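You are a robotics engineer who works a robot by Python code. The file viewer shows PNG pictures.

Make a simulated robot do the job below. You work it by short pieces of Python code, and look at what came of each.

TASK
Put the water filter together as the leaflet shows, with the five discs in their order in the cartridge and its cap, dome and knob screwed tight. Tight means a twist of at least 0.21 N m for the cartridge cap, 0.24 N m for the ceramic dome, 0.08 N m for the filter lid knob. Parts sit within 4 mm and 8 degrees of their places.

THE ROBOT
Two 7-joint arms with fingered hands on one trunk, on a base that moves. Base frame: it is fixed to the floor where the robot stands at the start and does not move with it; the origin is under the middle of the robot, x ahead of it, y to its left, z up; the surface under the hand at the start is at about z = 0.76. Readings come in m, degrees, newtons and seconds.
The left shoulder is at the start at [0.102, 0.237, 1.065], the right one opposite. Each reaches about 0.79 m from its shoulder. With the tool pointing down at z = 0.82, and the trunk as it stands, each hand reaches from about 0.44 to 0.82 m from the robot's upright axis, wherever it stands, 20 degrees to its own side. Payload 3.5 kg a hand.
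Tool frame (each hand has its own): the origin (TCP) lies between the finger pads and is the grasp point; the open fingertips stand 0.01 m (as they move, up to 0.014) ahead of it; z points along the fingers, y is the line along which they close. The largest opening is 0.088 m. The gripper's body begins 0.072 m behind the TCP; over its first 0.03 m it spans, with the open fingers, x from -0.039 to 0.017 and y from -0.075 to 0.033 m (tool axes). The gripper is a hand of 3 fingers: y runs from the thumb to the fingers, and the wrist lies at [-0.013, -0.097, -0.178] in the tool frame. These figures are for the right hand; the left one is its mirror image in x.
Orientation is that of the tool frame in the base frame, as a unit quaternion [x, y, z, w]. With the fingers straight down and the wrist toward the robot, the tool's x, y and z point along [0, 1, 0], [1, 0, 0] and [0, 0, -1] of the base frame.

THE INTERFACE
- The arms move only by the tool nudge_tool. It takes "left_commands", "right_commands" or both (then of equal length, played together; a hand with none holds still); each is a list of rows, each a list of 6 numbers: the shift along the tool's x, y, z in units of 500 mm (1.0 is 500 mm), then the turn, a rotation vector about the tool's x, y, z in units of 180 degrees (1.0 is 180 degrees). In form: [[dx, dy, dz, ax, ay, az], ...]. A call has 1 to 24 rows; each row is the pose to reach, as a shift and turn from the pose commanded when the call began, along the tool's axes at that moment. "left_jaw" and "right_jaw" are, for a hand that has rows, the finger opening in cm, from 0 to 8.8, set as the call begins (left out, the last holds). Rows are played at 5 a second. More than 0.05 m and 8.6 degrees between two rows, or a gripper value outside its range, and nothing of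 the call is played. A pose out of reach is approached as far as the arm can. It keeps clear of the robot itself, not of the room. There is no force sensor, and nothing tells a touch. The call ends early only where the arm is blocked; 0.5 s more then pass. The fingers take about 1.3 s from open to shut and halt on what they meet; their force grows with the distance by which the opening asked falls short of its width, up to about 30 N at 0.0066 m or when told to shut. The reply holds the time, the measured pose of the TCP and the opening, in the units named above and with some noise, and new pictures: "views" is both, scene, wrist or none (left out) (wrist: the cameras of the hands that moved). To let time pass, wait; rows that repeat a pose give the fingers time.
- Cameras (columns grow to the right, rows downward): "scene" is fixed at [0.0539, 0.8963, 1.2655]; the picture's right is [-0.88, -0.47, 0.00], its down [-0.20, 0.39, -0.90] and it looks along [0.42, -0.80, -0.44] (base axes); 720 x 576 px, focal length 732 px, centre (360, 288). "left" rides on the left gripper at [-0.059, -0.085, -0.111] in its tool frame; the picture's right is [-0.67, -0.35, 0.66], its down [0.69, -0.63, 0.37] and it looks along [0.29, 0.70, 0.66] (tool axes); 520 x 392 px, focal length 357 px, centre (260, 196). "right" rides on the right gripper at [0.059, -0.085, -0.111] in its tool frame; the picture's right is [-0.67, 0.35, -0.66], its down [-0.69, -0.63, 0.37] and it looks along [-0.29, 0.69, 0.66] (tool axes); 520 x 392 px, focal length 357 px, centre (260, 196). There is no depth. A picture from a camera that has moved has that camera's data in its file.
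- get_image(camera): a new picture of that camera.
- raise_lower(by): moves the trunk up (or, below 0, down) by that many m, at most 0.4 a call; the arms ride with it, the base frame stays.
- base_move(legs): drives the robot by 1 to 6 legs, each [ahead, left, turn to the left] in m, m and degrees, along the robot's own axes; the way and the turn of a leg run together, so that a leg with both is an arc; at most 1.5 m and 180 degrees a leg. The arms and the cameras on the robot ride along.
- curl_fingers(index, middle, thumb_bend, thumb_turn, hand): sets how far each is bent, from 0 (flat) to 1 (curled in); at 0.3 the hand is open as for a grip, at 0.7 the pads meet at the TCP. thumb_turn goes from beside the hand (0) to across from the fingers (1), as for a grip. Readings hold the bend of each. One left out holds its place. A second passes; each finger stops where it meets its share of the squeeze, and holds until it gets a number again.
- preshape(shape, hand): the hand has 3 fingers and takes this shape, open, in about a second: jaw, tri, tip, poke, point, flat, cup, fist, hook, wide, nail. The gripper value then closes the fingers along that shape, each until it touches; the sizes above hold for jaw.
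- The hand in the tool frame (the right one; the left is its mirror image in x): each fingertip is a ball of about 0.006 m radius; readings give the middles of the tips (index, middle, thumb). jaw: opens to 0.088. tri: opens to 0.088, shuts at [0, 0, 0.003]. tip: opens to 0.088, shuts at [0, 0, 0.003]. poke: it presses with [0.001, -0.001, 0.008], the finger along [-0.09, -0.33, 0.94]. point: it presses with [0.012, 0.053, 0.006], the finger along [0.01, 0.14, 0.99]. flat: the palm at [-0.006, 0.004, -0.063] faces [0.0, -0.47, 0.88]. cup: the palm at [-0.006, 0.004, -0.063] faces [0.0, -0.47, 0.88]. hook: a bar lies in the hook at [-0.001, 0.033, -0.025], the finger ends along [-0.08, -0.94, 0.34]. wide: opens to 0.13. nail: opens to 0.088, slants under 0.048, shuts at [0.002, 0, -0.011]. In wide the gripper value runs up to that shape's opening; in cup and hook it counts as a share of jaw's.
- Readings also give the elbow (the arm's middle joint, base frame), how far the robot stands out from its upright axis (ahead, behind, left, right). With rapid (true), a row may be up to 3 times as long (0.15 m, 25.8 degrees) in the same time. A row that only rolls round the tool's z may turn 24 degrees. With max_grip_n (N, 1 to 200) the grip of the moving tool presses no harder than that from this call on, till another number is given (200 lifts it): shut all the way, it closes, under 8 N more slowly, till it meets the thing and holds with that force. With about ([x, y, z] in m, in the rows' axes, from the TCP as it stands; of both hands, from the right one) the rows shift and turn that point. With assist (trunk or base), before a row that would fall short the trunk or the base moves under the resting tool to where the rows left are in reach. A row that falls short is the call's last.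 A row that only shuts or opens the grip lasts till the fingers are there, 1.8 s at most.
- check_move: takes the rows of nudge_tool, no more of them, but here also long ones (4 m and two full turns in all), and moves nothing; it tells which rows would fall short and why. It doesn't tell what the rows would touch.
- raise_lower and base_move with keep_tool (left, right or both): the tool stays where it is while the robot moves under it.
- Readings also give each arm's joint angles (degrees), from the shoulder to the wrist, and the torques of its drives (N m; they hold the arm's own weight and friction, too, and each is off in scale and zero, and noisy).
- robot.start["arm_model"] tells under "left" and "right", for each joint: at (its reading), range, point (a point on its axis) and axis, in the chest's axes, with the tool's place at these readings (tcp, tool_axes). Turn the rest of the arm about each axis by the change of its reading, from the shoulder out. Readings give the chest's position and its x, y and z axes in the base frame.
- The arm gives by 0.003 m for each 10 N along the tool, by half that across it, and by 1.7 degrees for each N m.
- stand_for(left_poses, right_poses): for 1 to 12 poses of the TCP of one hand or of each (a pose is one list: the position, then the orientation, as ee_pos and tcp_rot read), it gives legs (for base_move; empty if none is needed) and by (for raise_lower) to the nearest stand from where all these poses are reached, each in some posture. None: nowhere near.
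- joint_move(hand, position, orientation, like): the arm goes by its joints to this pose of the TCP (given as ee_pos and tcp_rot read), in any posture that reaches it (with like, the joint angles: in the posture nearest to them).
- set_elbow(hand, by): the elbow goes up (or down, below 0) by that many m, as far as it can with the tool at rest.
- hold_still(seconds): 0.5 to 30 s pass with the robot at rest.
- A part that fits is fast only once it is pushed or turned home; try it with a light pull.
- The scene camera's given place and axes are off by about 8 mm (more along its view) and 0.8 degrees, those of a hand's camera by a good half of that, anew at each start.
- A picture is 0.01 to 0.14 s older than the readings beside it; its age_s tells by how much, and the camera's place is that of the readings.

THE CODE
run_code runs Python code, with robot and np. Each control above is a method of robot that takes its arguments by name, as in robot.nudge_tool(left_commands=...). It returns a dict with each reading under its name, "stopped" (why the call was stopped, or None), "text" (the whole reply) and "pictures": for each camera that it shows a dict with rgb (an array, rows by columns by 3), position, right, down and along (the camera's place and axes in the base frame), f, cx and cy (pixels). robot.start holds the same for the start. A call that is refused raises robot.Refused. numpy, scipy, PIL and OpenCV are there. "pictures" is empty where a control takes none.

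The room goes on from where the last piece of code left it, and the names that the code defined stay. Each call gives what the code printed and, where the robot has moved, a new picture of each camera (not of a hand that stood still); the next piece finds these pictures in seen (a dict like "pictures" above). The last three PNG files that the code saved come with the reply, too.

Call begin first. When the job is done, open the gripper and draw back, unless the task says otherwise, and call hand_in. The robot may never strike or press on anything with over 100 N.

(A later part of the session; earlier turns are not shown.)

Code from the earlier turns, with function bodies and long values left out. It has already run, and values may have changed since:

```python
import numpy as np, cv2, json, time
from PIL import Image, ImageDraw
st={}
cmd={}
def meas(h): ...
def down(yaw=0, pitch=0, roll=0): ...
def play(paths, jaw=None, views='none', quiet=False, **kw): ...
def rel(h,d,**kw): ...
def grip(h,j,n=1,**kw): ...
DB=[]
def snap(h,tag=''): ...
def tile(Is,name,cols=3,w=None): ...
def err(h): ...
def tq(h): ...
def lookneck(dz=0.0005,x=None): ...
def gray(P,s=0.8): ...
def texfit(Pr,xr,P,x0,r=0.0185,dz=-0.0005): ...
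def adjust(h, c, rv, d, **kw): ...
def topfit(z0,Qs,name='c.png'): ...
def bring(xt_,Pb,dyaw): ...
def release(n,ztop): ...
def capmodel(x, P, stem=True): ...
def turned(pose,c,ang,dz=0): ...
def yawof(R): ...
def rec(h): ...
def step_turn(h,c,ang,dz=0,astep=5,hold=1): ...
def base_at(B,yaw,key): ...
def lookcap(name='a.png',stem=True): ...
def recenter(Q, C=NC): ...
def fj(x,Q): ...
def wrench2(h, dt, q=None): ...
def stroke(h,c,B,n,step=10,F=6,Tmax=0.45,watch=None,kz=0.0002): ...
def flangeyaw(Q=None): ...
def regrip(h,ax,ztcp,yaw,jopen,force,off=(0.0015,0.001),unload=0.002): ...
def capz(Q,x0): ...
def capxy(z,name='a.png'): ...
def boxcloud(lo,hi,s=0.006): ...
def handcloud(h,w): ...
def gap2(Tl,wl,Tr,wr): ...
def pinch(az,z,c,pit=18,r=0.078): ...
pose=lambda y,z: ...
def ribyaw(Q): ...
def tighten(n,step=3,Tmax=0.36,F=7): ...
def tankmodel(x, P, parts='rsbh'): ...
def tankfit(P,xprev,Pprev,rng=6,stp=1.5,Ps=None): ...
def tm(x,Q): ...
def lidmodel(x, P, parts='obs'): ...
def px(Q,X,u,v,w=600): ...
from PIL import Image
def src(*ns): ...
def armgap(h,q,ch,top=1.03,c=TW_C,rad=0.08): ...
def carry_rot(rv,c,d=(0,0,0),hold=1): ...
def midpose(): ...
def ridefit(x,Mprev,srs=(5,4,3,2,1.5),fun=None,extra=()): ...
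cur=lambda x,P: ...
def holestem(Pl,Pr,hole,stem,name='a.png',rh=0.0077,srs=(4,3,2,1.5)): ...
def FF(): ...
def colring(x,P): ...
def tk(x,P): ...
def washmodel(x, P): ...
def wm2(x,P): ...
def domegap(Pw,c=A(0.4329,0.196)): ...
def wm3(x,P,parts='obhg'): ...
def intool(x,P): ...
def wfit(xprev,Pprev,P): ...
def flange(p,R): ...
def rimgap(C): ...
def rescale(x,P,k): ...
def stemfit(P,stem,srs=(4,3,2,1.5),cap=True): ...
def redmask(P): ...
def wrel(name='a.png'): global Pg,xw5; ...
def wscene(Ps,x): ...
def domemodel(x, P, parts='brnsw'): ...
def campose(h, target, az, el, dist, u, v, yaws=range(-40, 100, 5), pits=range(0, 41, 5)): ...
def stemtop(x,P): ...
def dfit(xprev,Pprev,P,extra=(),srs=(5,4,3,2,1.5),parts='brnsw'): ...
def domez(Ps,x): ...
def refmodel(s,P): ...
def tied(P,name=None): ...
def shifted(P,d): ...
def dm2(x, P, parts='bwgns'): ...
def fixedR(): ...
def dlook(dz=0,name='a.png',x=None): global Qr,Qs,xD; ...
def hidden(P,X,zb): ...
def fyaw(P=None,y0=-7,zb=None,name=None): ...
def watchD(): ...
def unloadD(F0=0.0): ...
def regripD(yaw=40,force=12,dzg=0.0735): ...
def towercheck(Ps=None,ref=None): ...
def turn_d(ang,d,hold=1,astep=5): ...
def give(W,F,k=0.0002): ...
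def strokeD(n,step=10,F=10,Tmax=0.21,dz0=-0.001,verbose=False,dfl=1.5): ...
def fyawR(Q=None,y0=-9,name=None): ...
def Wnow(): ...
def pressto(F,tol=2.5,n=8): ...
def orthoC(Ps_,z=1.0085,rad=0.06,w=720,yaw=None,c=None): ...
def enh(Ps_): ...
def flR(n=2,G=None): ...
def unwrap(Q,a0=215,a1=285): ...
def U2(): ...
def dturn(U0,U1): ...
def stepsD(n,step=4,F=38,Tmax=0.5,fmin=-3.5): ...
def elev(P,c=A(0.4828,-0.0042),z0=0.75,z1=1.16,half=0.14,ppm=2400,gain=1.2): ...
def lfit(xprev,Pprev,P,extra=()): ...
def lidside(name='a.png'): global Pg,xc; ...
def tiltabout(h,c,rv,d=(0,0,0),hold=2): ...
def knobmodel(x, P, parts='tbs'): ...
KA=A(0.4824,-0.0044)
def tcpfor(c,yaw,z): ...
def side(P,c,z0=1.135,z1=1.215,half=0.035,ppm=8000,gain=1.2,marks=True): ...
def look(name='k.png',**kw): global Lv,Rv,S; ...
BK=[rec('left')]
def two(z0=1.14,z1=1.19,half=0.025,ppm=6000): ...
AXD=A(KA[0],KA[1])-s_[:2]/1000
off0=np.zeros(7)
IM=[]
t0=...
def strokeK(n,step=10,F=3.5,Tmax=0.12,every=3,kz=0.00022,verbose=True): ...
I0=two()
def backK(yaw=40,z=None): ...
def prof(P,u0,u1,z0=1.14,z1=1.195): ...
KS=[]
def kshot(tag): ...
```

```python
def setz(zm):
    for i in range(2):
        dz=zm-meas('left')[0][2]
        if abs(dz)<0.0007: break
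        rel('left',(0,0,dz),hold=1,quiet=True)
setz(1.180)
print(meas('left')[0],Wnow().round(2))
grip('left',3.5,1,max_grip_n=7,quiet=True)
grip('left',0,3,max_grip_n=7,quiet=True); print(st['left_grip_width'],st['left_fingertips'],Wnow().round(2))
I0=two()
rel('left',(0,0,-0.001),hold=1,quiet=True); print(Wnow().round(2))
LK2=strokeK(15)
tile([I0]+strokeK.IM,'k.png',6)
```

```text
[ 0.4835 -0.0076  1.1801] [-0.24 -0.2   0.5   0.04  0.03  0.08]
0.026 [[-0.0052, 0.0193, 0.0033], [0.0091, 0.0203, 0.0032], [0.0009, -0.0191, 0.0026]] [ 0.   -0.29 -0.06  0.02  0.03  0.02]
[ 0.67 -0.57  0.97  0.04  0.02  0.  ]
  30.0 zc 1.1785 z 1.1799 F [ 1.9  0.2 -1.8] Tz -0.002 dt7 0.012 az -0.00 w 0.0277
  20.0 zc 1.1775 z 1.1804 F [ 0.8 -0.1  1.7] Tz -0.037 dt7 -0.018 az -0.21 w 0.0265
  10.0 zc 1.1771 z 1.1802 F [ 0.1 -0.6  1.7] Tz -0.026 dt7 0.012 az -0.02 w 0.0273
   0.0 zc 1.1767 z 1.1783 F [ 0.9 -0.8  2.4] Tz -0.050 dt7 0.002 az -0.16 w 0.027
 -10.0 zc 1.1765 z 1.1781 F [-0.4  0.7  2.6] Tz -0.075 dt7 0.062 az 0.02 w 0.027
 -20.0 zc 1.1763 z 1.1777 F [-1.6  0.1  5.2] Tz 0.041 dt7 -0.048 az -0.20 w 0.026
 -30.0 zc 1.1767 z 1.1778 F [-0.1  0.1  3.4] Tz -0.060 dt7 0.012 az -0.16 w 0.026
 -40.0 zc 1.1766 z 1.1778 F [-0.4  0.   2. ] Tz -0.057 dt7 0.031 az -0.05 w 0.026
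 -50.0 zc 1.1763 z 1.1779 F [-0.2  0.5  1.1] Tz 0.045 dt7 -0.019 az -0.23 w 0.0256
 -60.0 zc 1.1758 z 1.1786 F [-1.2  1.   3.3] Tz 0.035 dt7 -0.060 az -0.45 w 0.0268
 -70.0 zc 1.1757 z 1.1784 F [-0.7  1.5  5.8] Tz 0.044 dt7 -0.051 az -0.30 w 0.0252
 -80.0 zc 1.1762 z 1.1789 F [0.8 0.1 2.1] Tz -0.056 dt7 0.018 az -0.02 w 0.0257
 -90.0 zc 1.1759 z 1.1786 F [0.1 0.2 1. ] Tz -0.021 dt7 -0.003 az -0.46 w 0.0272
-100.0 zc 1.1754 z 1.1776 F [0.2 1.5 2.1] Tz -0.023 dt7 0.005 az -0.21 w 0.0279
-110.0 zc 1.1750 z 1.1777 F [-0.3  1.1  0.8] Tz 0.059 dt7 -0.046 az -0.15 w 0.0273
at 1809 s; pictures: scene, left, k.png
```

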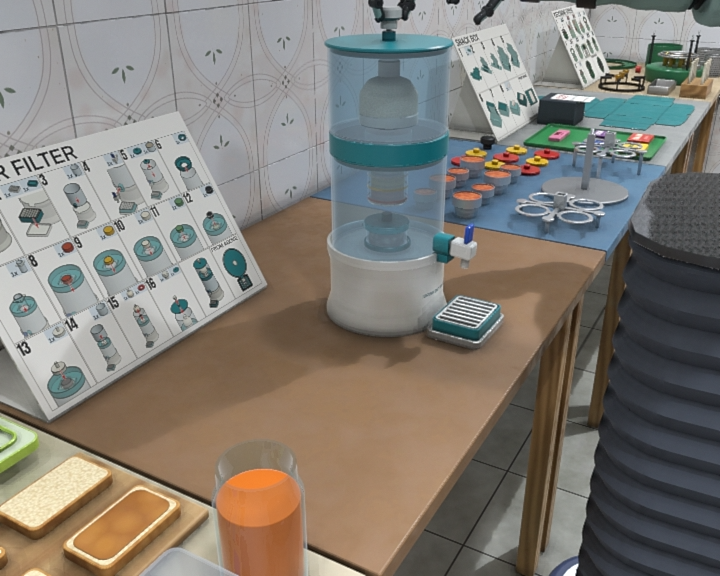

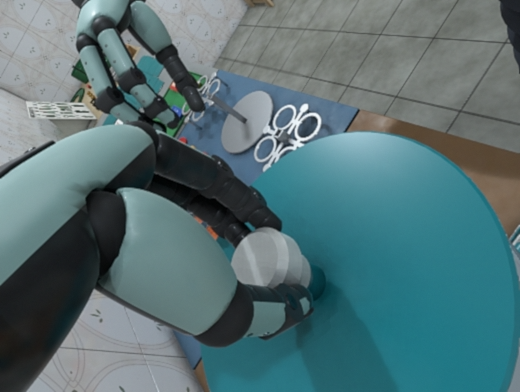

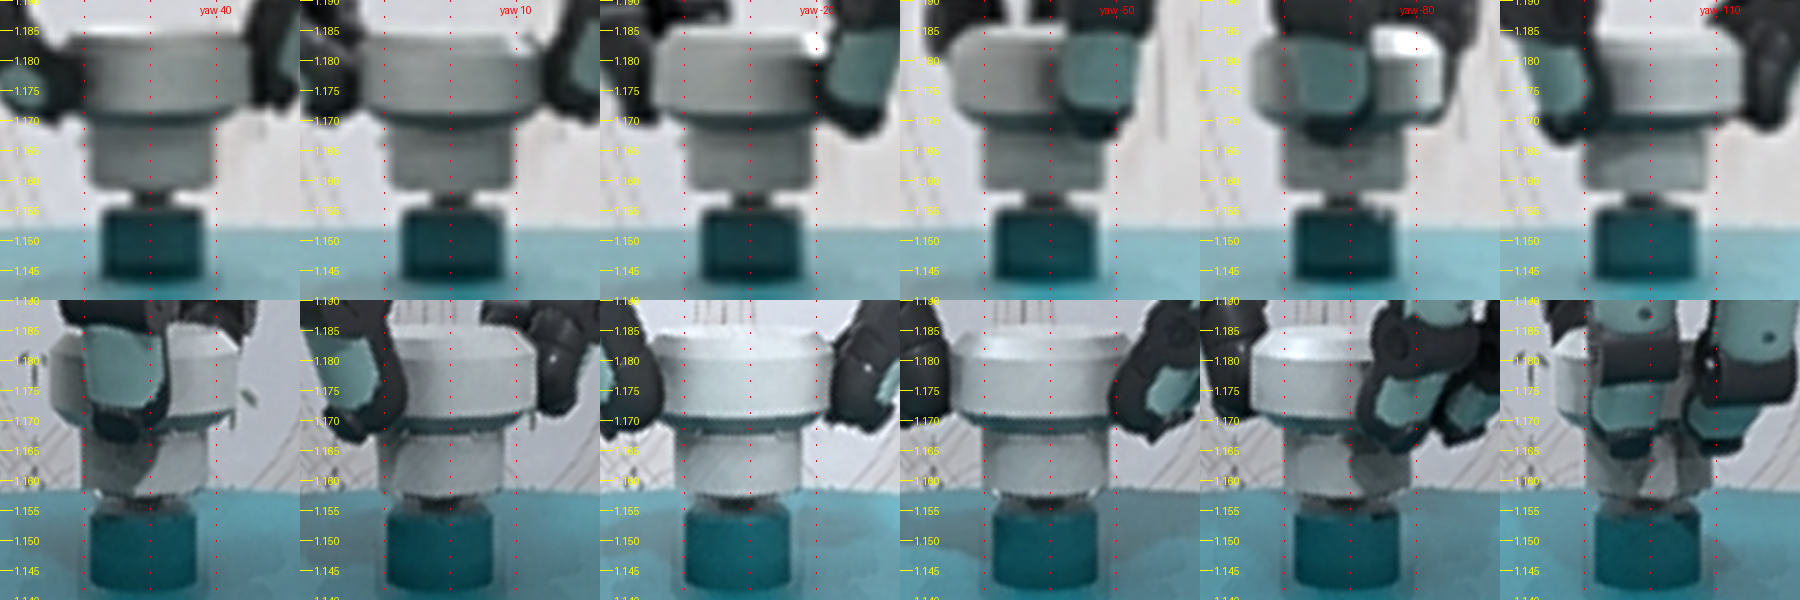

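```python
ids=[P['id'] for P in DB[-80:] if P['h']=='scene']
def edge_z(P,u0,u1,za,zb,sign):
    z,g=prof(P,u0,u1); from scipy.ndimage import gaussian_filter1d as gf
    d=sign*np.gradient(gf(g,3)); m=(z>za)&(z<zb); w=np.clip(d[m]-0.5*d[m].max(),0,None); return (z[m]*w).sum()/w.sum()
def bossx(P):
    side(P,KA,1.146,1.151,0.02,10000,marks=False); g=side.im[...,1].astype(float).mean(0); u=(np.arange(len(g))+.5)/1e4-0.02
    d=np.gradient(g); l=(u<-0.004); r=(u>0.004)
    wl=np.clip(-d[l]-0.5*(-d[l]).max(),0,None); wr=np.clip(d[r]-0.5*d[r].max(),0,None)
    return ((u[l]*wl).sum()/wl.sum()+(u[r]*wr).sum()/wr.sum())/2
for i in ids[-26:]:
    P=DB[i]; bx=bossx(P)
    print(i,'boss u %.2f'%(bx*1000),'foot bottom L %.2f R %.2f'%(1000*edge_z(P,bx-0.009,bx-0.006,1.156,1.163,1),1000*edge_z(P,bx+0.006,bx+0.009,1.156,1.163,1)),'boss top %.2f'%(1000*edge_z(P,bx-0.008,bx-0.006,1.152,1.158,-1)),'boss bot %.2f'%(1000*edge_z(P,bx-0.005,bx+0.005,1.1405,1.146,1)))
```

```text
963 boss u 0.55 foot bottom L 1158.07 R 1160.31 boss top 1155.07 boss bot 1142.57
965 boss u 0.54 foot bottom L 1158.07 R 1160.33 boss top 1155.03 boss bot 1142.59
967 boss u 0.55 foot bottom L 1158.08 R 1160.36 boss top 1154.98 boss bot 1142.61
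969 boss u 0.53 foot bottom L 1158.11 R 1160.27 boss top 1155.00 boss bot 1142.51
971 boss u 0.55 foot bottom L 1158.15 R 1160.33 boss top 1155.02 boss bot 1142.56
973 boss u 0.53 foot bottom L 1158.04 R 1160.38 boss top 1154.81 boss bot 1142.52
975 boss u 0.54 foot bottom L 1158.06 R 1160.27 boss top 1155.15 boss bot 1142.60
978 boss u 0.55 foot bottom L 1158.06 R 1160.30 boss top 1155.14 boss bot 1142.60
980 boss u 0.55 foot bottom L 1158.28 R 1161.25 boss top 1155.15 boss bot 1142.56
982 boss u 0.64 foot bottom L 1161.70 R 1161.65 boss top 1155.15 boss bot 1142.56
984 boss u 0.60 foot bottom L 1159.16 R 1159.13 boss top 1155.30 boss bot 1142.74
986 boss u 0.64 foot bottom L 1159.16 R 1159.12 boss top 1155.29 boss bot 1142.76
988 boss u 0.63 foot bottom L 1159.16 R 1159.11 boss top 1155.29 boss bot 1142.75
990 boss u 0.62 foot bottom L 1159.12 R 1159.09 boss top 1155.29 boss bot 1142.74
992 boss u 0.07 foot bottom L 1158.95 R 1158.98 boss top 1155.38 boss bot 1142.65
994 boss u 0.50 foot bottom L 1158.37 R 1158.74 boss top 1155.42 boss bot 1142.79
996 boss u 0.70 foot bottom L 1158.15 R 1158.41 boss top 1155.27 boss bot 1142.53
998 boss u 0.62 foot bottom L 1158.15 R 1158.15 boss top 1155.23 boss bot 1142.60
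1000 boss u -0.10 foot bottom L 1158.12 R 1157.98 boss top 1155.45 boss bot 1142.53
1002 boss u -0.17 foot bottom L 1158.16 R 1158.17 boss top 1155.39 boss bot 1142.57
1004 boss u 0.45 foot bottom L 1158.16 R 1158.09 boss top 1155.34 boss bot 1142.60
1006 boss u 0.46 foot bottom L 1158.05 R 1158.14 boss top 1155.29 boss bot 1142.54
1008 boss u 0.17 foot bottom L 1157.99 R 1158.11 boss top 1155.26 boss bot 1142.45
1010 boss u -0.74 foot bottom L 1158.04 R 1158.09 boss top 1155.30 boss bot 1142.56
1012 boss u -0.99 foot bottom L 1158.08 R 1158.03 boss top 1155.30 boss bot 1142.63
1014 boss u -0.84 foot bottom L 1158.08 R 1157.96 boss top 1155.38 boss bot 1142.70
at 1809 s; pictures: none, as the robot has not moved
```

```python
def meas_k(P):
    bx=bossx(P)
    return 'boss u %.2f foot %.2f %.2f boss top %.2f bot %.2f'%(bx*1000,1000*edge_z(P,bx-0.009,bx-0.006,1.156,1.165,1),1000*edge_z(P,bx+0.006,bx+0.009,1.156,1.165,1),1000*edge_z(P,bx-0.008,bx-0.006,1.152,1.160,-1),1000*edge_z(P,bx-0.005,bx+0.005,1.1405,1.149,1))
IM=[two()]; print(meas_k(two.P[0]))
zc0=cmd['left'][0][2]
for i in range(3):
    rel('left',(0,0,0.001),hold=1,quiet=True); IM.append(two()); print('%.4f'%meas('left')[0][2],Wnow().round(2),meas_k(two.P[0]))
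tile(IM,'k.png',6)
```

```text
boss u -0.85 foot 1158.09 1157.97 boss top 1155.36 bot 1142.68
1.1779 [-0.1   1.11  1.59  0.01 -0.01  0.  ] boss u -0.84 foot 1158.09 1157.96 boss top 1155.37 bot 1142.69
1.1782 [ 0.05 -0.56 -1.78  0.01  0.02 -0.01] boss u -1.12 foot 1158.09 1157.96 boss top 1155.41 bot 1142.72
1.1791 [ 0.02 -0.89 -2.59 -0.01  0.01  0.01] boss u -1.77 foot 1159.29 1159.14 boss top 1156.53 bot 1143.84
at 1811 s; pictures: scene, k.png
```

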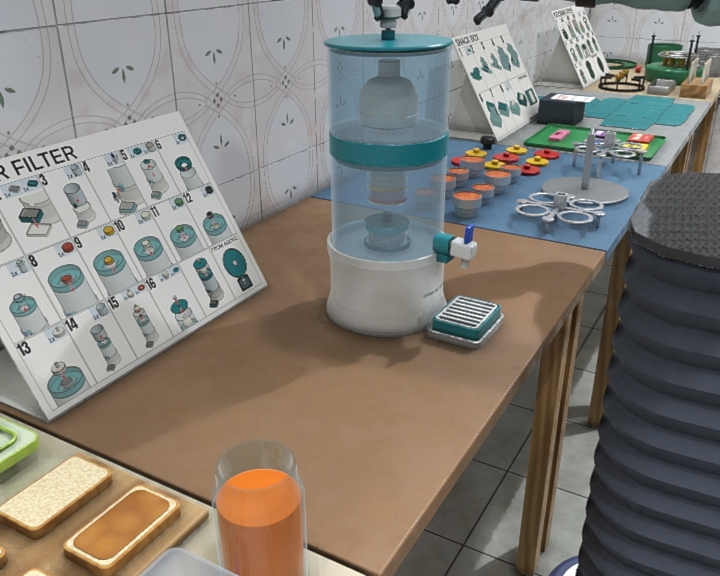

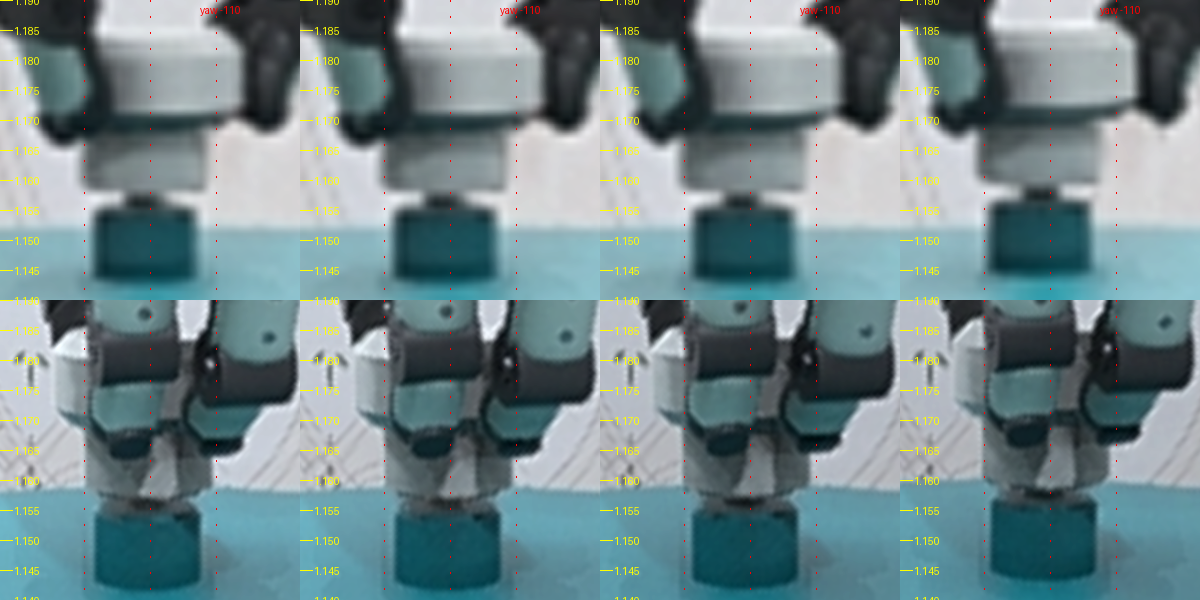

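```python
def lidview(name='k.png',ref=True):
    S=snap('scene'); Rv=snap('right')
    Is=[side(S,KA,1.115,1.165,0.1,9000),side(Rv,KA,1.115,1.165,0.1,9000)]
    if ref: Is=[side(DB[963],KA,1.115,1.165,0.1,9000),Is[0],side(DB[964],KA,1.115,1.165,0.1,9000),Is[1]]
    tile(Is,name,1); lidview.P=(S,Rv)
print(DB[963]['h'],DB[964]['h'])
lidview()
```

```text
scene right
at 1811 s; pictures: k.png
```

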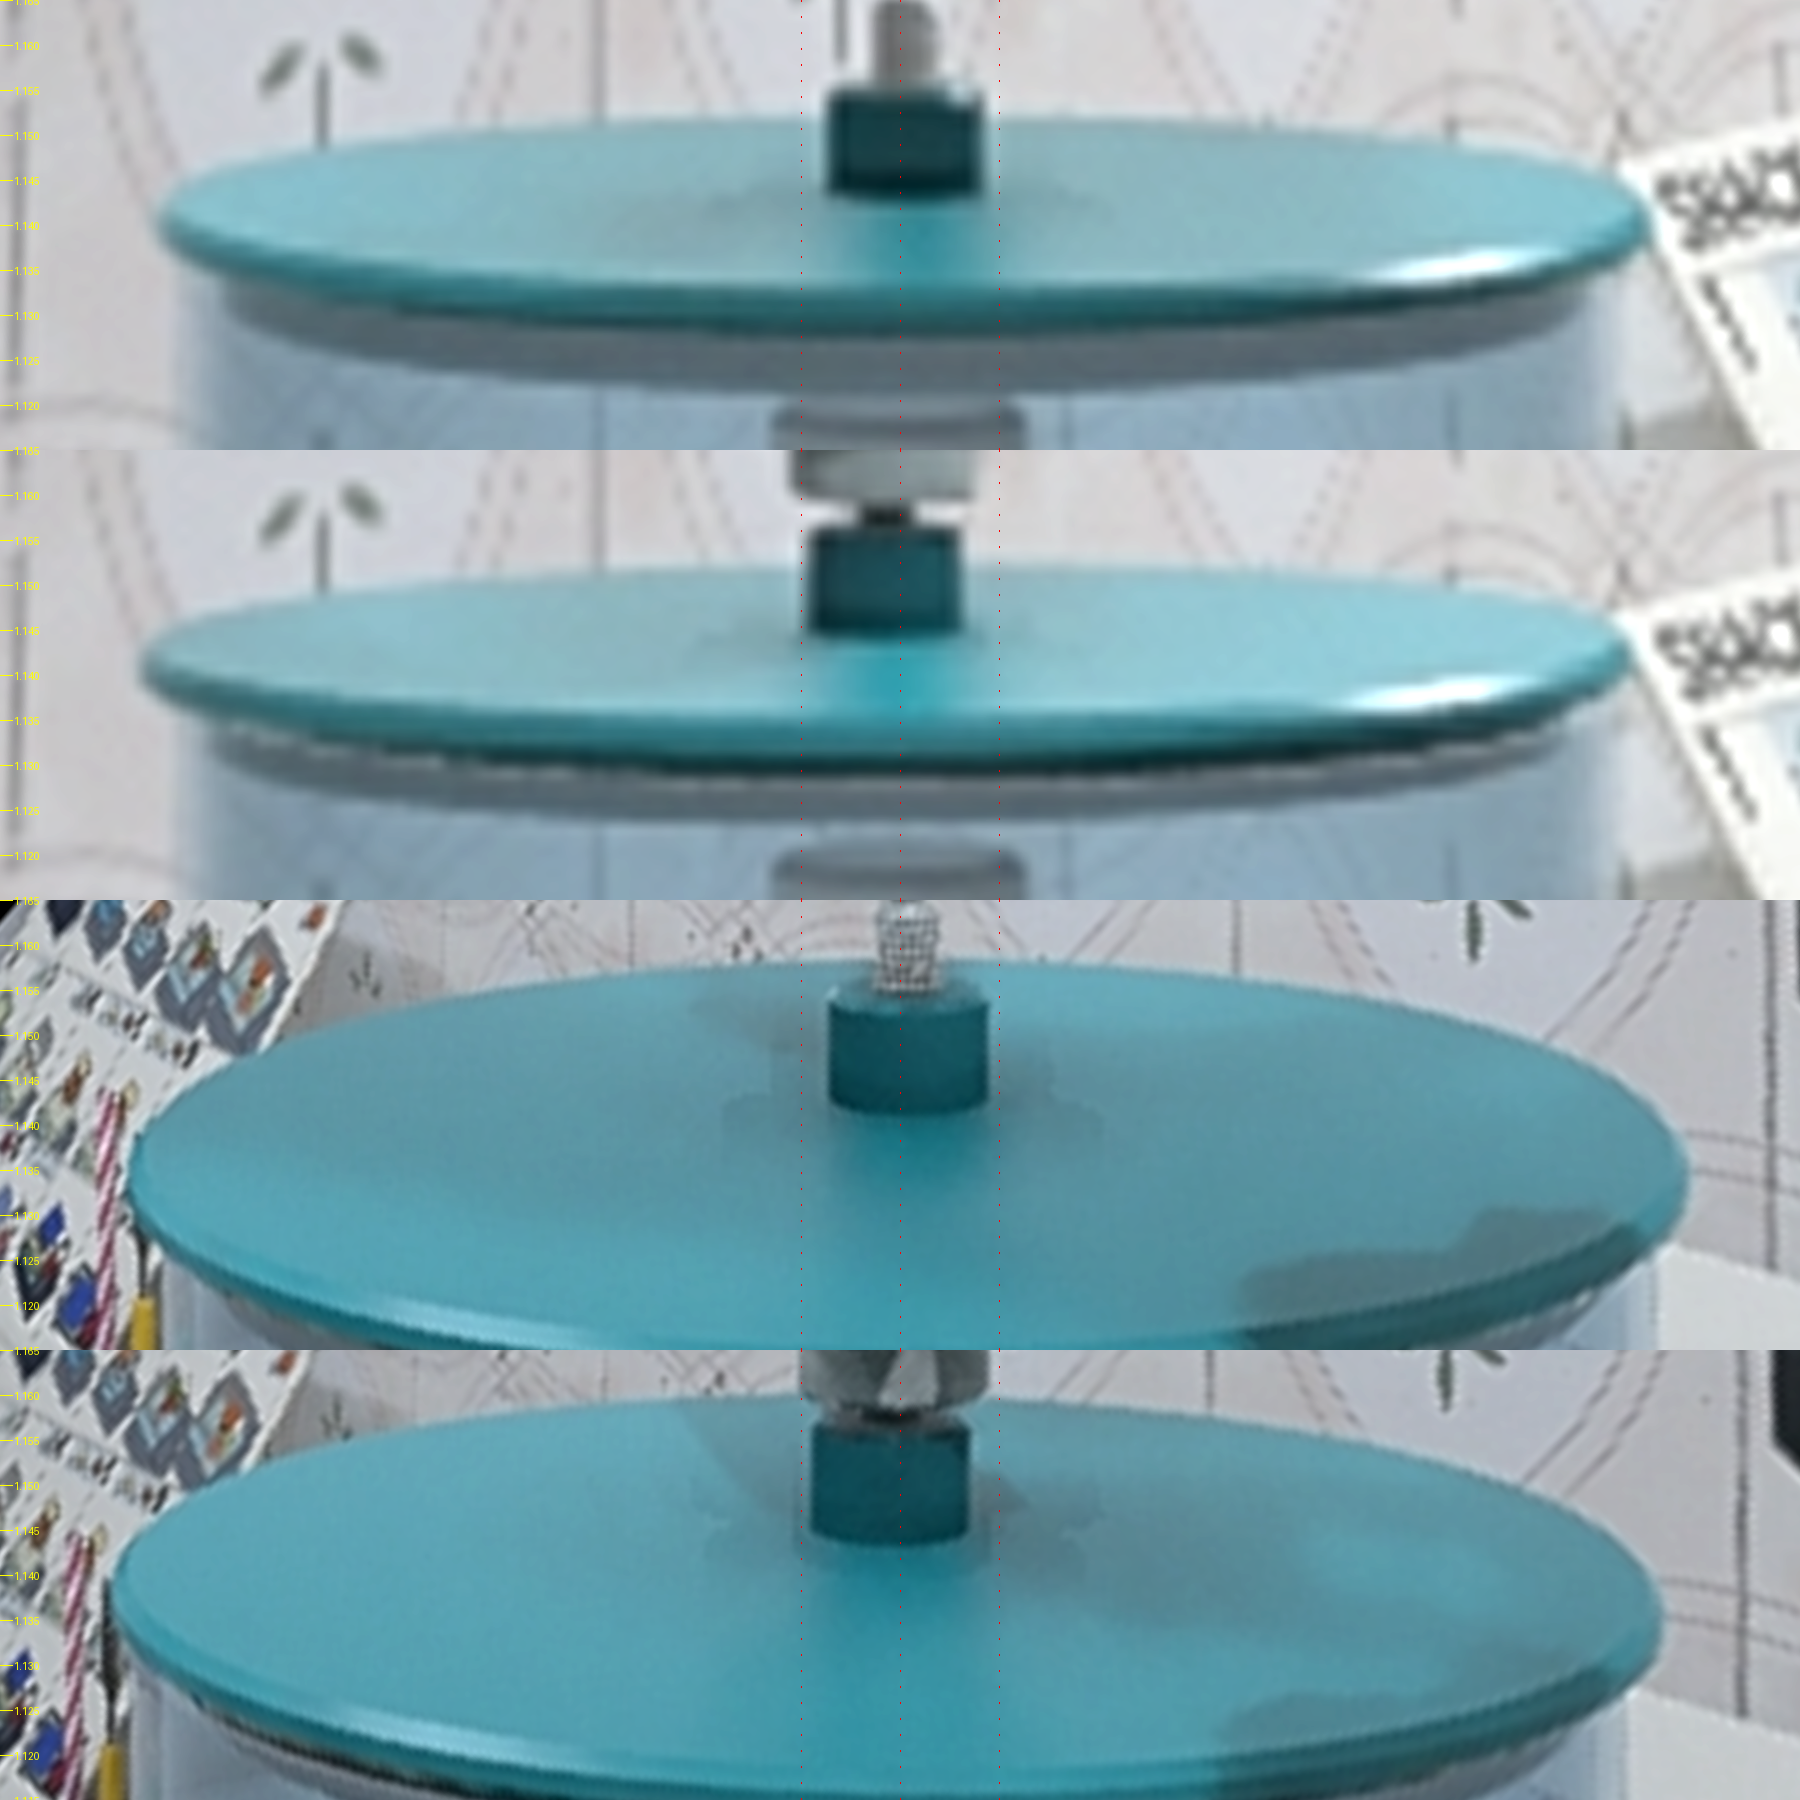

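```python
rel('left',(-0.0014,-0.0005,0),hold=2,quiet=True); S=snap('scene'); print(meas('left')[0],meas_k(S))
for i in range(4):
    rel('left',(0,0,-0.001),hold=1,quiet=True); S=snap('scene'); W=Wnow(); print(meas('left')[0],W.round(2),meas_k(S))
    if W[2]>1.5: break
lidview(ref=False)
```

```text
[ 0.4774 -0.0042  1.1806] boss u 0.47 foot 1159.25 1159.16 boss top 1156.67 bot 1144.20
[ 0.4773 -0.0042  1.1788] [ 0.5   0.23 -1.52 -0.04 -0.    0.06] boss u 0.53 foot 1158.07 1157.97 boss top 1155.45 bot 1142.83
[ 0.4776 -0.0038  1.1786] [-0.21 -0.74 -0.2   0.03 -0.04  0.04] boss u 0.10 foot 1158.05 1158.01 boss top 1155.41 bot 1142.64
[ 0.4784 -0.0042  1.1778] [ 0.39  0.48  2.62  0.05  0.01 -0.03] boss u 0.14 foot 1158.05 1157.99 boss top 1155.41 bot 1142.73
at 1814 s; pictures: scene, k.png
```

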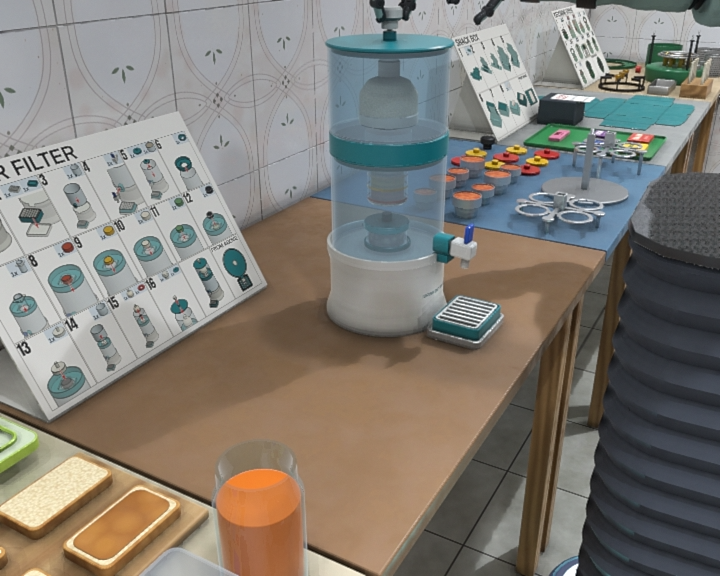

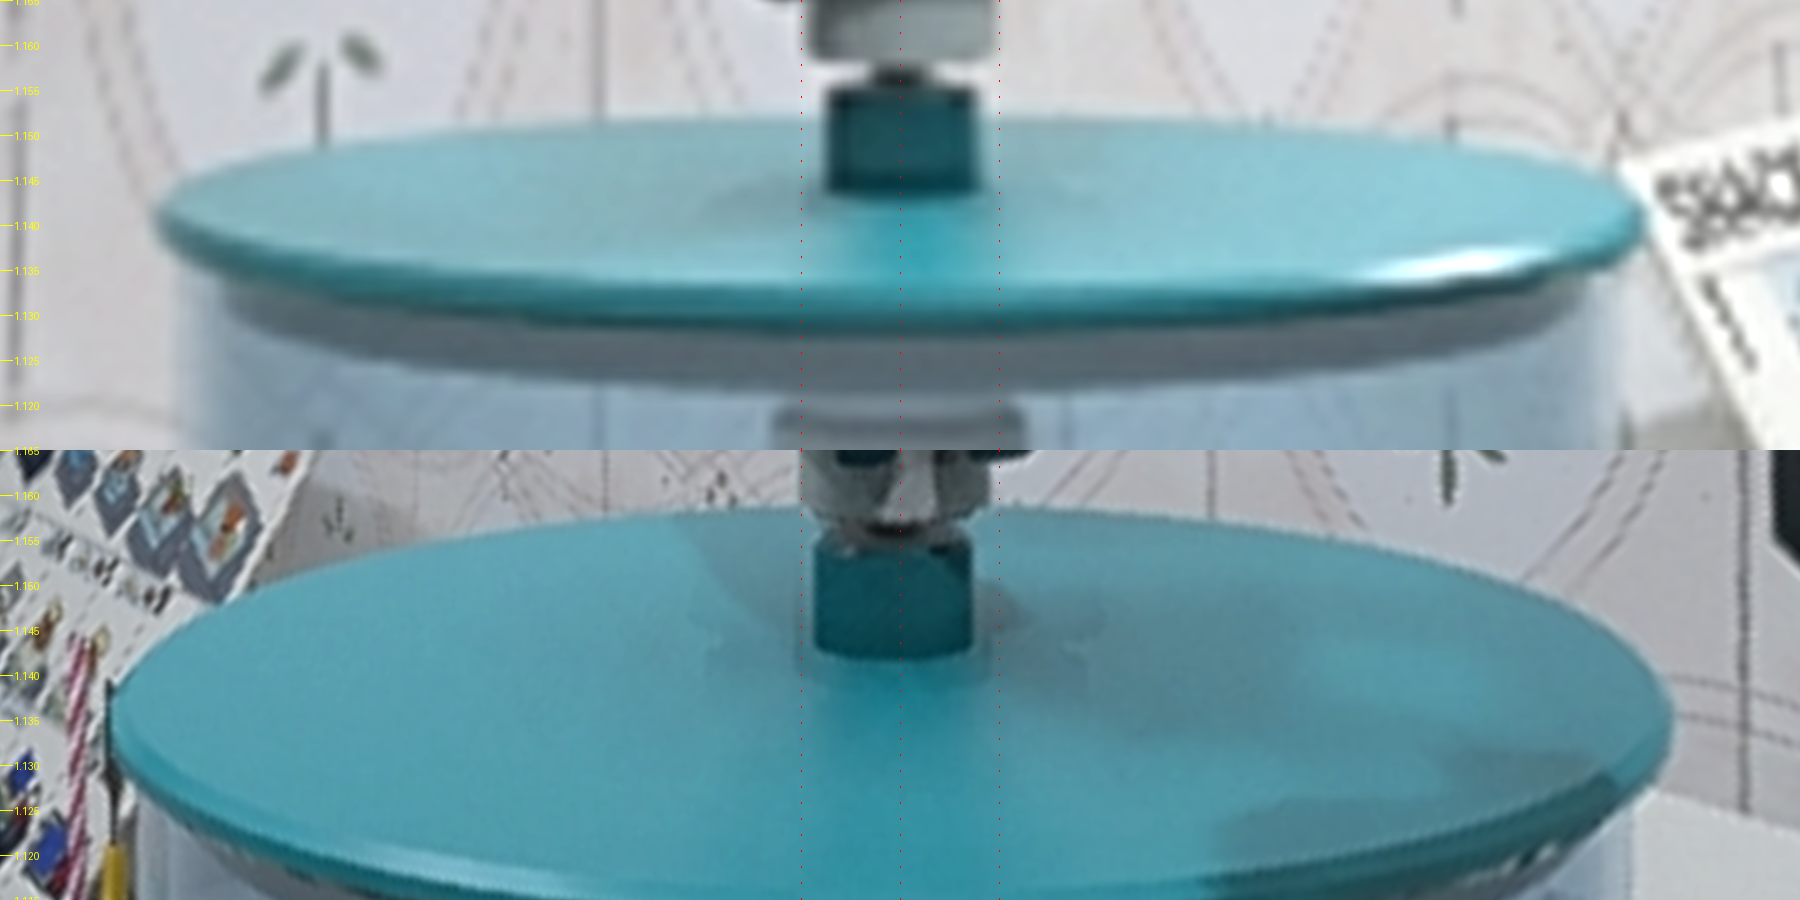

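```python
def kfoot(P):
    bx=bossx(P)
    f=(edge_z(P,bx-0.009,bx-0.006,1.154,1.163,1)+edge_z(P,bx+0.006,bx+0.009,1.154,1.163,1))/2
    hd=(edge_z(P,bx-0.006,bx+0.006,1.176,1.190,-1) if False else 0)
    return bx*1000,f*1000
def strokeK(n,step=10,F=3.5,Tmax=0.12,every=3,kz=0.00022,verbose=True):
    IM=[]; LOG=[]; d=np.zeros(3); strokeK.stop=False
    for i in range(n):
        r=turn_d(-step,d)
        b=rec('left'); dt=b['tq']-base_at(BK,b['yaw'],'tq')-off0; W=wrench2('left',dt); b['W']=W; b['dt7']=dt[6]; LOG.append(b)
        S=snap('scene'); b['S']=S['id']; b['L']=snap('left')['id']; bx,f=kfoot(S)
        if verbose: print('%6.1f'%b['yaw'],'zc %.4f'%cmd['left'][0][2],'z %.4f'%b['z'],'F',W[:3].round(1),'Tz %.3f'%W[5],'dt7 %.3f'%dt[6],'az %.2f'%b['a'][2],'w',b['w'],'boss u %.2f foot %.2f'%(bx,f))
        if every and i%every==every-1: IM.append(two())
        d=np.zeros(3); f=np.hypot(W[0],W[1])
        if f>1.0: d[:2]=W[:2]/f*min(0.0005,(f-0.5)*0.00015)
        d[2]=np.clip((W[2]-F)*kz,-0.001,0.001)
        if r['stopped'] or abs(W[5])>Tmax or f>7: print('STOP'); strokeK.stop=True; break
    strokeK.IM=IM; return LOG
def pressK(F,n=6):
    for i in range(n):
        W=Wnow()
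        if abs(W[2]-F)<1.5: break
        rel('left',(0,0,np.clip((W[2]-F)*0.00028,-0.0015,0.002)),hold=1,quiet=True)
    print('press',Wnow().round(2),meas('left')[0],st['left_grip_width'])
backK(40,1.178)
setz(1.180)
kshot('after 300')
grip('left',3.5,1,max_grip_n=14,quiet=True)
grip('left',0,3,max_grip_n=14,quiet=True); print(st['left_grip_width'],st['left_fingertips'],Wnow().round(2))
pressK(10)
I0=two()
LK3=strokeK(15,F=10,Tmax=0.2)
tile([I0]+strokeK.IM,'k2.png',6)
print('mean Tz',np.mean([b['W'][5] for b in LK3]),np.mean([b['dt7'] for b in LK3]))
```

```text
back None [ 0.4817 -0.0058  1.18  ] [-0.47  0.33  0.2  -0.01 -0.    0.05]
0.0246 [[-0.0051, 0.0179, 0.0024], [0.0088, 0.0184, 0.0029], [-0.0001, -0.0197, 0.0022]] [ 1.52  0.93 -0.65  0.03  0.04  0.04]
press [ 0.71 -1.27  9.63  0.01  0.09 -0.05] [ 0.4821 -0.0075  1.1789] 0.025
  30.0 zc 1.1739 z 1.1789 F [-1.5 -0.8  8.2] Tz 0.041 dt7 -0.058 az 0.25 w 0.0251 boss u 0.73 foot 1158.06
  20.0 zc 1.1735 z 1.1793 F [-0.1 -0.3  8.4] Tz -0.037 dt7 -0.018 az 0.04 w 0.0251 boss u 0.76 foot 1158.05
  10.0 zc 1.1732 z 1.1793 F [-0.  -1.3  9.8] Tz 0.021 dt7 -0.128 az -0.02 w 0.0248 boss u 0.74 foot 1158.03
   0.0 zc 1.1731 z 1.1792 F [-1.6 -1.  10.5] Tz -0.027 dt7 -0.038 az 0.16 w 0.0248 boss u 0.69 foot 1158.01
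 -10.0 zc 1.1732 z 1.1792 F [-1.2 -0.4  8.3] Tz 0.039 dt7 -0.068 az -0.30 w 0.0248 boss u 0.71 foot 1158.01
 -20.0 zc 1.1729 z 1.1779 F [-0.8  0.3  8.6] Tz 0.044 dt7 -0.068 az -0.11 w 0.0248 boss u 0.72 foot 1158.00
 -30.0 zc 1.1726 z 1.1781 F [ 0.2  0.3 12.4] Tz 0.005 dt7 -0.038 az -0.16 w 0.0248 boss u 0.74 foot 1157.95
 -40.0 zc 1.1731 z 1.1788 F [-1.2  1.2 10.2] Tz 0.071 dt7 -0.059 az -0.10 w 0.0252 boss u 0.75 foot 1157.86
 -50.0 zc 1.1731 z 1.1786 F [-1.1  0.8  8.8] Tz -0.030 dt7 -0.009 az -0.12 w 0.0257 boss u 0.73 foot 1157.85
 -60.0 zc 1.1729 z 1.1772 F [-1.8  1.2  9.8] Tz 0.059 dt7 -0.070 az -0.34 w 0.0257 boss u 0.72 foot 1157.61
 -70.0 zc 1.1728 z 1.1770 F [-1.   0.7  8.9] Tz 0.027 dt7 -0.061 az -0.30 w 0.0257 boss u 0.72 foot 1157.44
 -80.0 zc 1.1726 z 1.1783 F [-0.3  1.3  9.7] Tz -0.015 dt7 -0.042 az -0.13 w 0.0257 boss u 0.69 foot 1157.41
 -90.0 zc 1.1725 z 1.1783 F [-1.5  0.5  6.2] Tz 0.032 dt7 -0.103 az -0.23 w 0.0259 boss u 0.63 foot 1157.07
-100.0 zc 1.1717 z 1.1782 F [-0.2  0.8  8.7] Tz -0.026 dt7 -0.065 az -0.21 w 0.0251 boss u 0.64 foot 1157.04
-110.0 zc 1.1714 z 1.1768 F [ 0.8  0.9 11.7] Tz 0.011 dt7 -0.076 az -0.17 w 0.0257 boss u 0.64 foot 1157.05
mean Tz 0.014297854698875422 -0.06010319917440658
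at 1837 s; pictures: scene, k.png, k2.png
```

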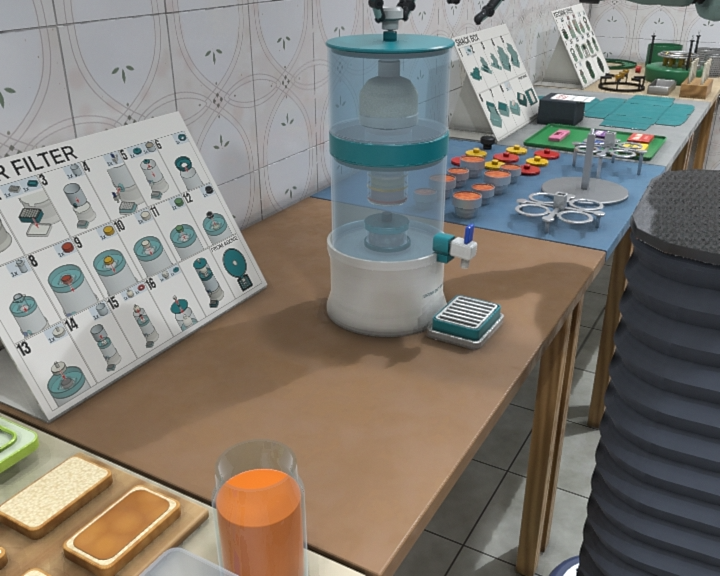

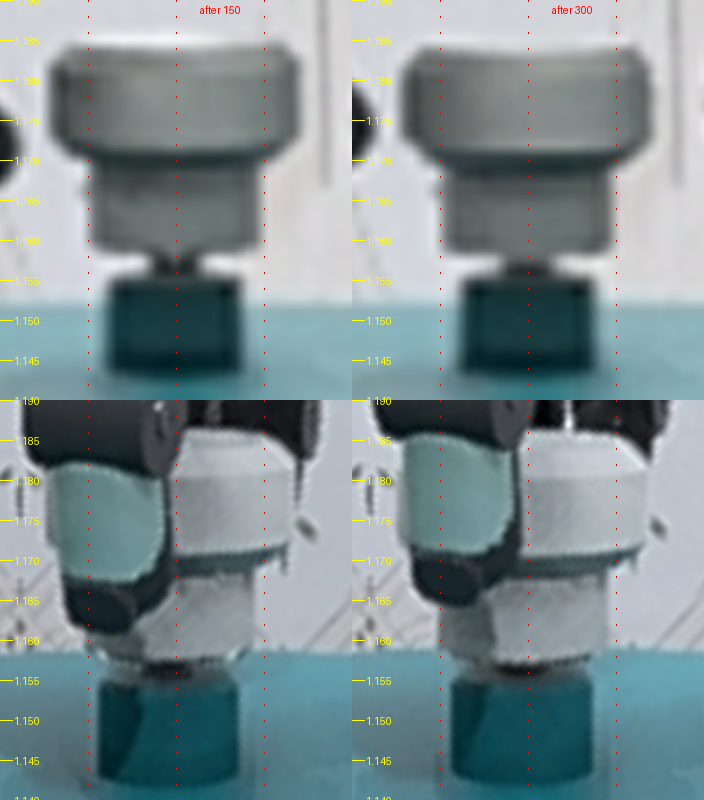

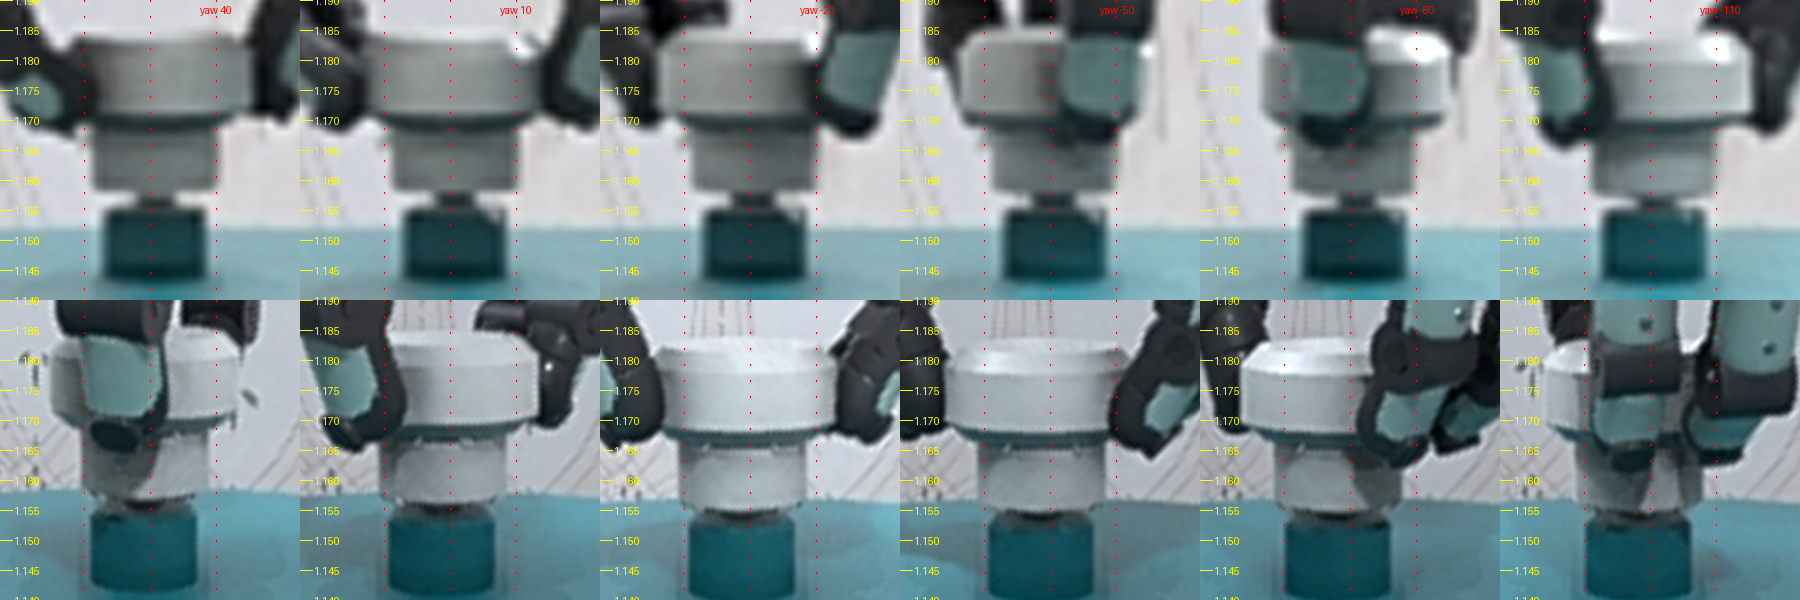

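```python
def cycle(tag,z,F=10,g=14,Tmax=0.2,n=15):
    backK(40,z-0.002)
    setz(z)
    kshot(tag)
    grip('left',3.5,1,max_grip_n=g,quiet=True)
    grip('left',0,3,max_grip_n=g,quiet=True); print(st['left_grip_width'],st['left_fingertips'],Wnow().round(2))
    pressK(F)
    I0=two()
    L=strokeK(n,F=F,Tmax=Tmax)
    tile([I0]+strokeK.IM,'k2.png',6)
    print('mean Tz',np.mean([b['W'][5] for b in L]),np.mean([b['dt7'] for b in L]))
    return L
LK4=cycle('after 450',1.179)
```

```text
back None [ 0.4827 -0.0076  1.1789] [-0.15 -0.07  0.26 -0.01  0.03  0.02]
0.0247 [[-0.0054, 0.0181, 0.0029], [0.0096, 0.0186, 0.0031], [-0.0003, -0.0196, 0.0021]] [ 1.14 -0.76 -0.08  0.04  0.01  0.01]
press [ 0.63 -1.7   9.93  0.03  0.09 -0.06] [ 0.4832 -0.008   1.1773] 0.0249
  30.0 zc 1.1722 z 1.1772 F [ 0.6 -2.2  9.8] Tz 0.017 dt7 -0.098 az -0.16 w 0.0252 boss u 0.95 foot 1157.16
  20.0 zc 1.1722 z 1.1771 F [-1.8 -0.7 10. ] Tz -0.049 dt7 0.002 az 0.11 w 0.0253 boss u 0.88 foot 1157.07
  10.0 zc 1.1721 z 1.1774 F [-2.1 -0.3  9.3] Tz -0.074 dt7 0.022 az -0.18 w 0.0253 boss u 0.86 foot 1157.07
   0.0 zc 1.1720 z 1.1770 F [-2.2  0.3 10.7] Tz -0.037 dt7 0.002 az -0.32 w 0.0253 boss u 0.91 foot 1157.05
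 -10.0 zc 1.1721 z 1.1779 F [-1.7 -0.6  8.3] Tz 0.014 dt7 -0.048 az -0.14 w 0.0253 boss u 0.90 foot 1157.03
 -20.0 zc 1.1718 z 1.1760 F [-2.4  0.8 11.7] Tz 0.029 dt7 -0.078 az -0.36 w 0.0258 boss u 0.72 foot 1156.99
 -30.0 zc 1.1721 z 1.1761 F [-3.4 -0.4  8.5] Tz 0.066 dt7 -0.078 az -0.25 w 0.0258 boss u 0.65 foot 1156.99
 -40.0 zc 1.1718 z 1.1760 F [-2.5  1.4 11.4] Tz 0.093 dt7 -0.079 az -0.05 w 0.0259 boss u 0.59 foot 1156.98
 -50.0 zc 1.1721 z 1.1769 F [-1.5  0.8 11.7] Tz 0.128 dt7 -0.109 az -0.23 w 0.0247 boss u 0.57 foot 1156.96
 -60.0 zc 1.1725 z 1.1771 F [-0.7  0.6  7.3] Tz -0.043 dt7 0.020 az -0.09 w 0.0246 boss u 0.58 foot 1156.94
 -70.0 zc 1.1719 z 1.1776 F [-4.   2.1 10.1] Tz 0.015 dt7 -0.091 az -0.19 w 0.0243 boss u 0.08 foot 1156.99
 -80.0 zc 1.1719 z 1.1772 F [-3.1  0.8 10.1] Tz 0.020 dt7 -0.112 az 0.10 w 0.0236 boss u -0.22 foot 1156.98
 -90.0 zc 1.1719 z 1.1771 F [-0.3  0.6  7.2] Tz -0.044 dt7 -0.033 az -0.11 w 0.0232 boss u -0.95 foot 1156.97
-100.0 zc 1.1713 z 1.1767 F [-1.7  1.   9.5] Tz -0.039 dt7 -0.095 az -0.33 w 0.0238 boss u -1.01 foot 1156.96
-110.0 zc 1.1712 z 1.1759 F [-1.   1.   6.4] Tz 0.003 dt7 -0.096 az 0.08 w 0.0247 boss u -1.32 foot 1156.95
mean Tz 0.006689922596180373 -0.05810319917440658
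at 1861 s; pictures: scene, k.png, k2.png
```

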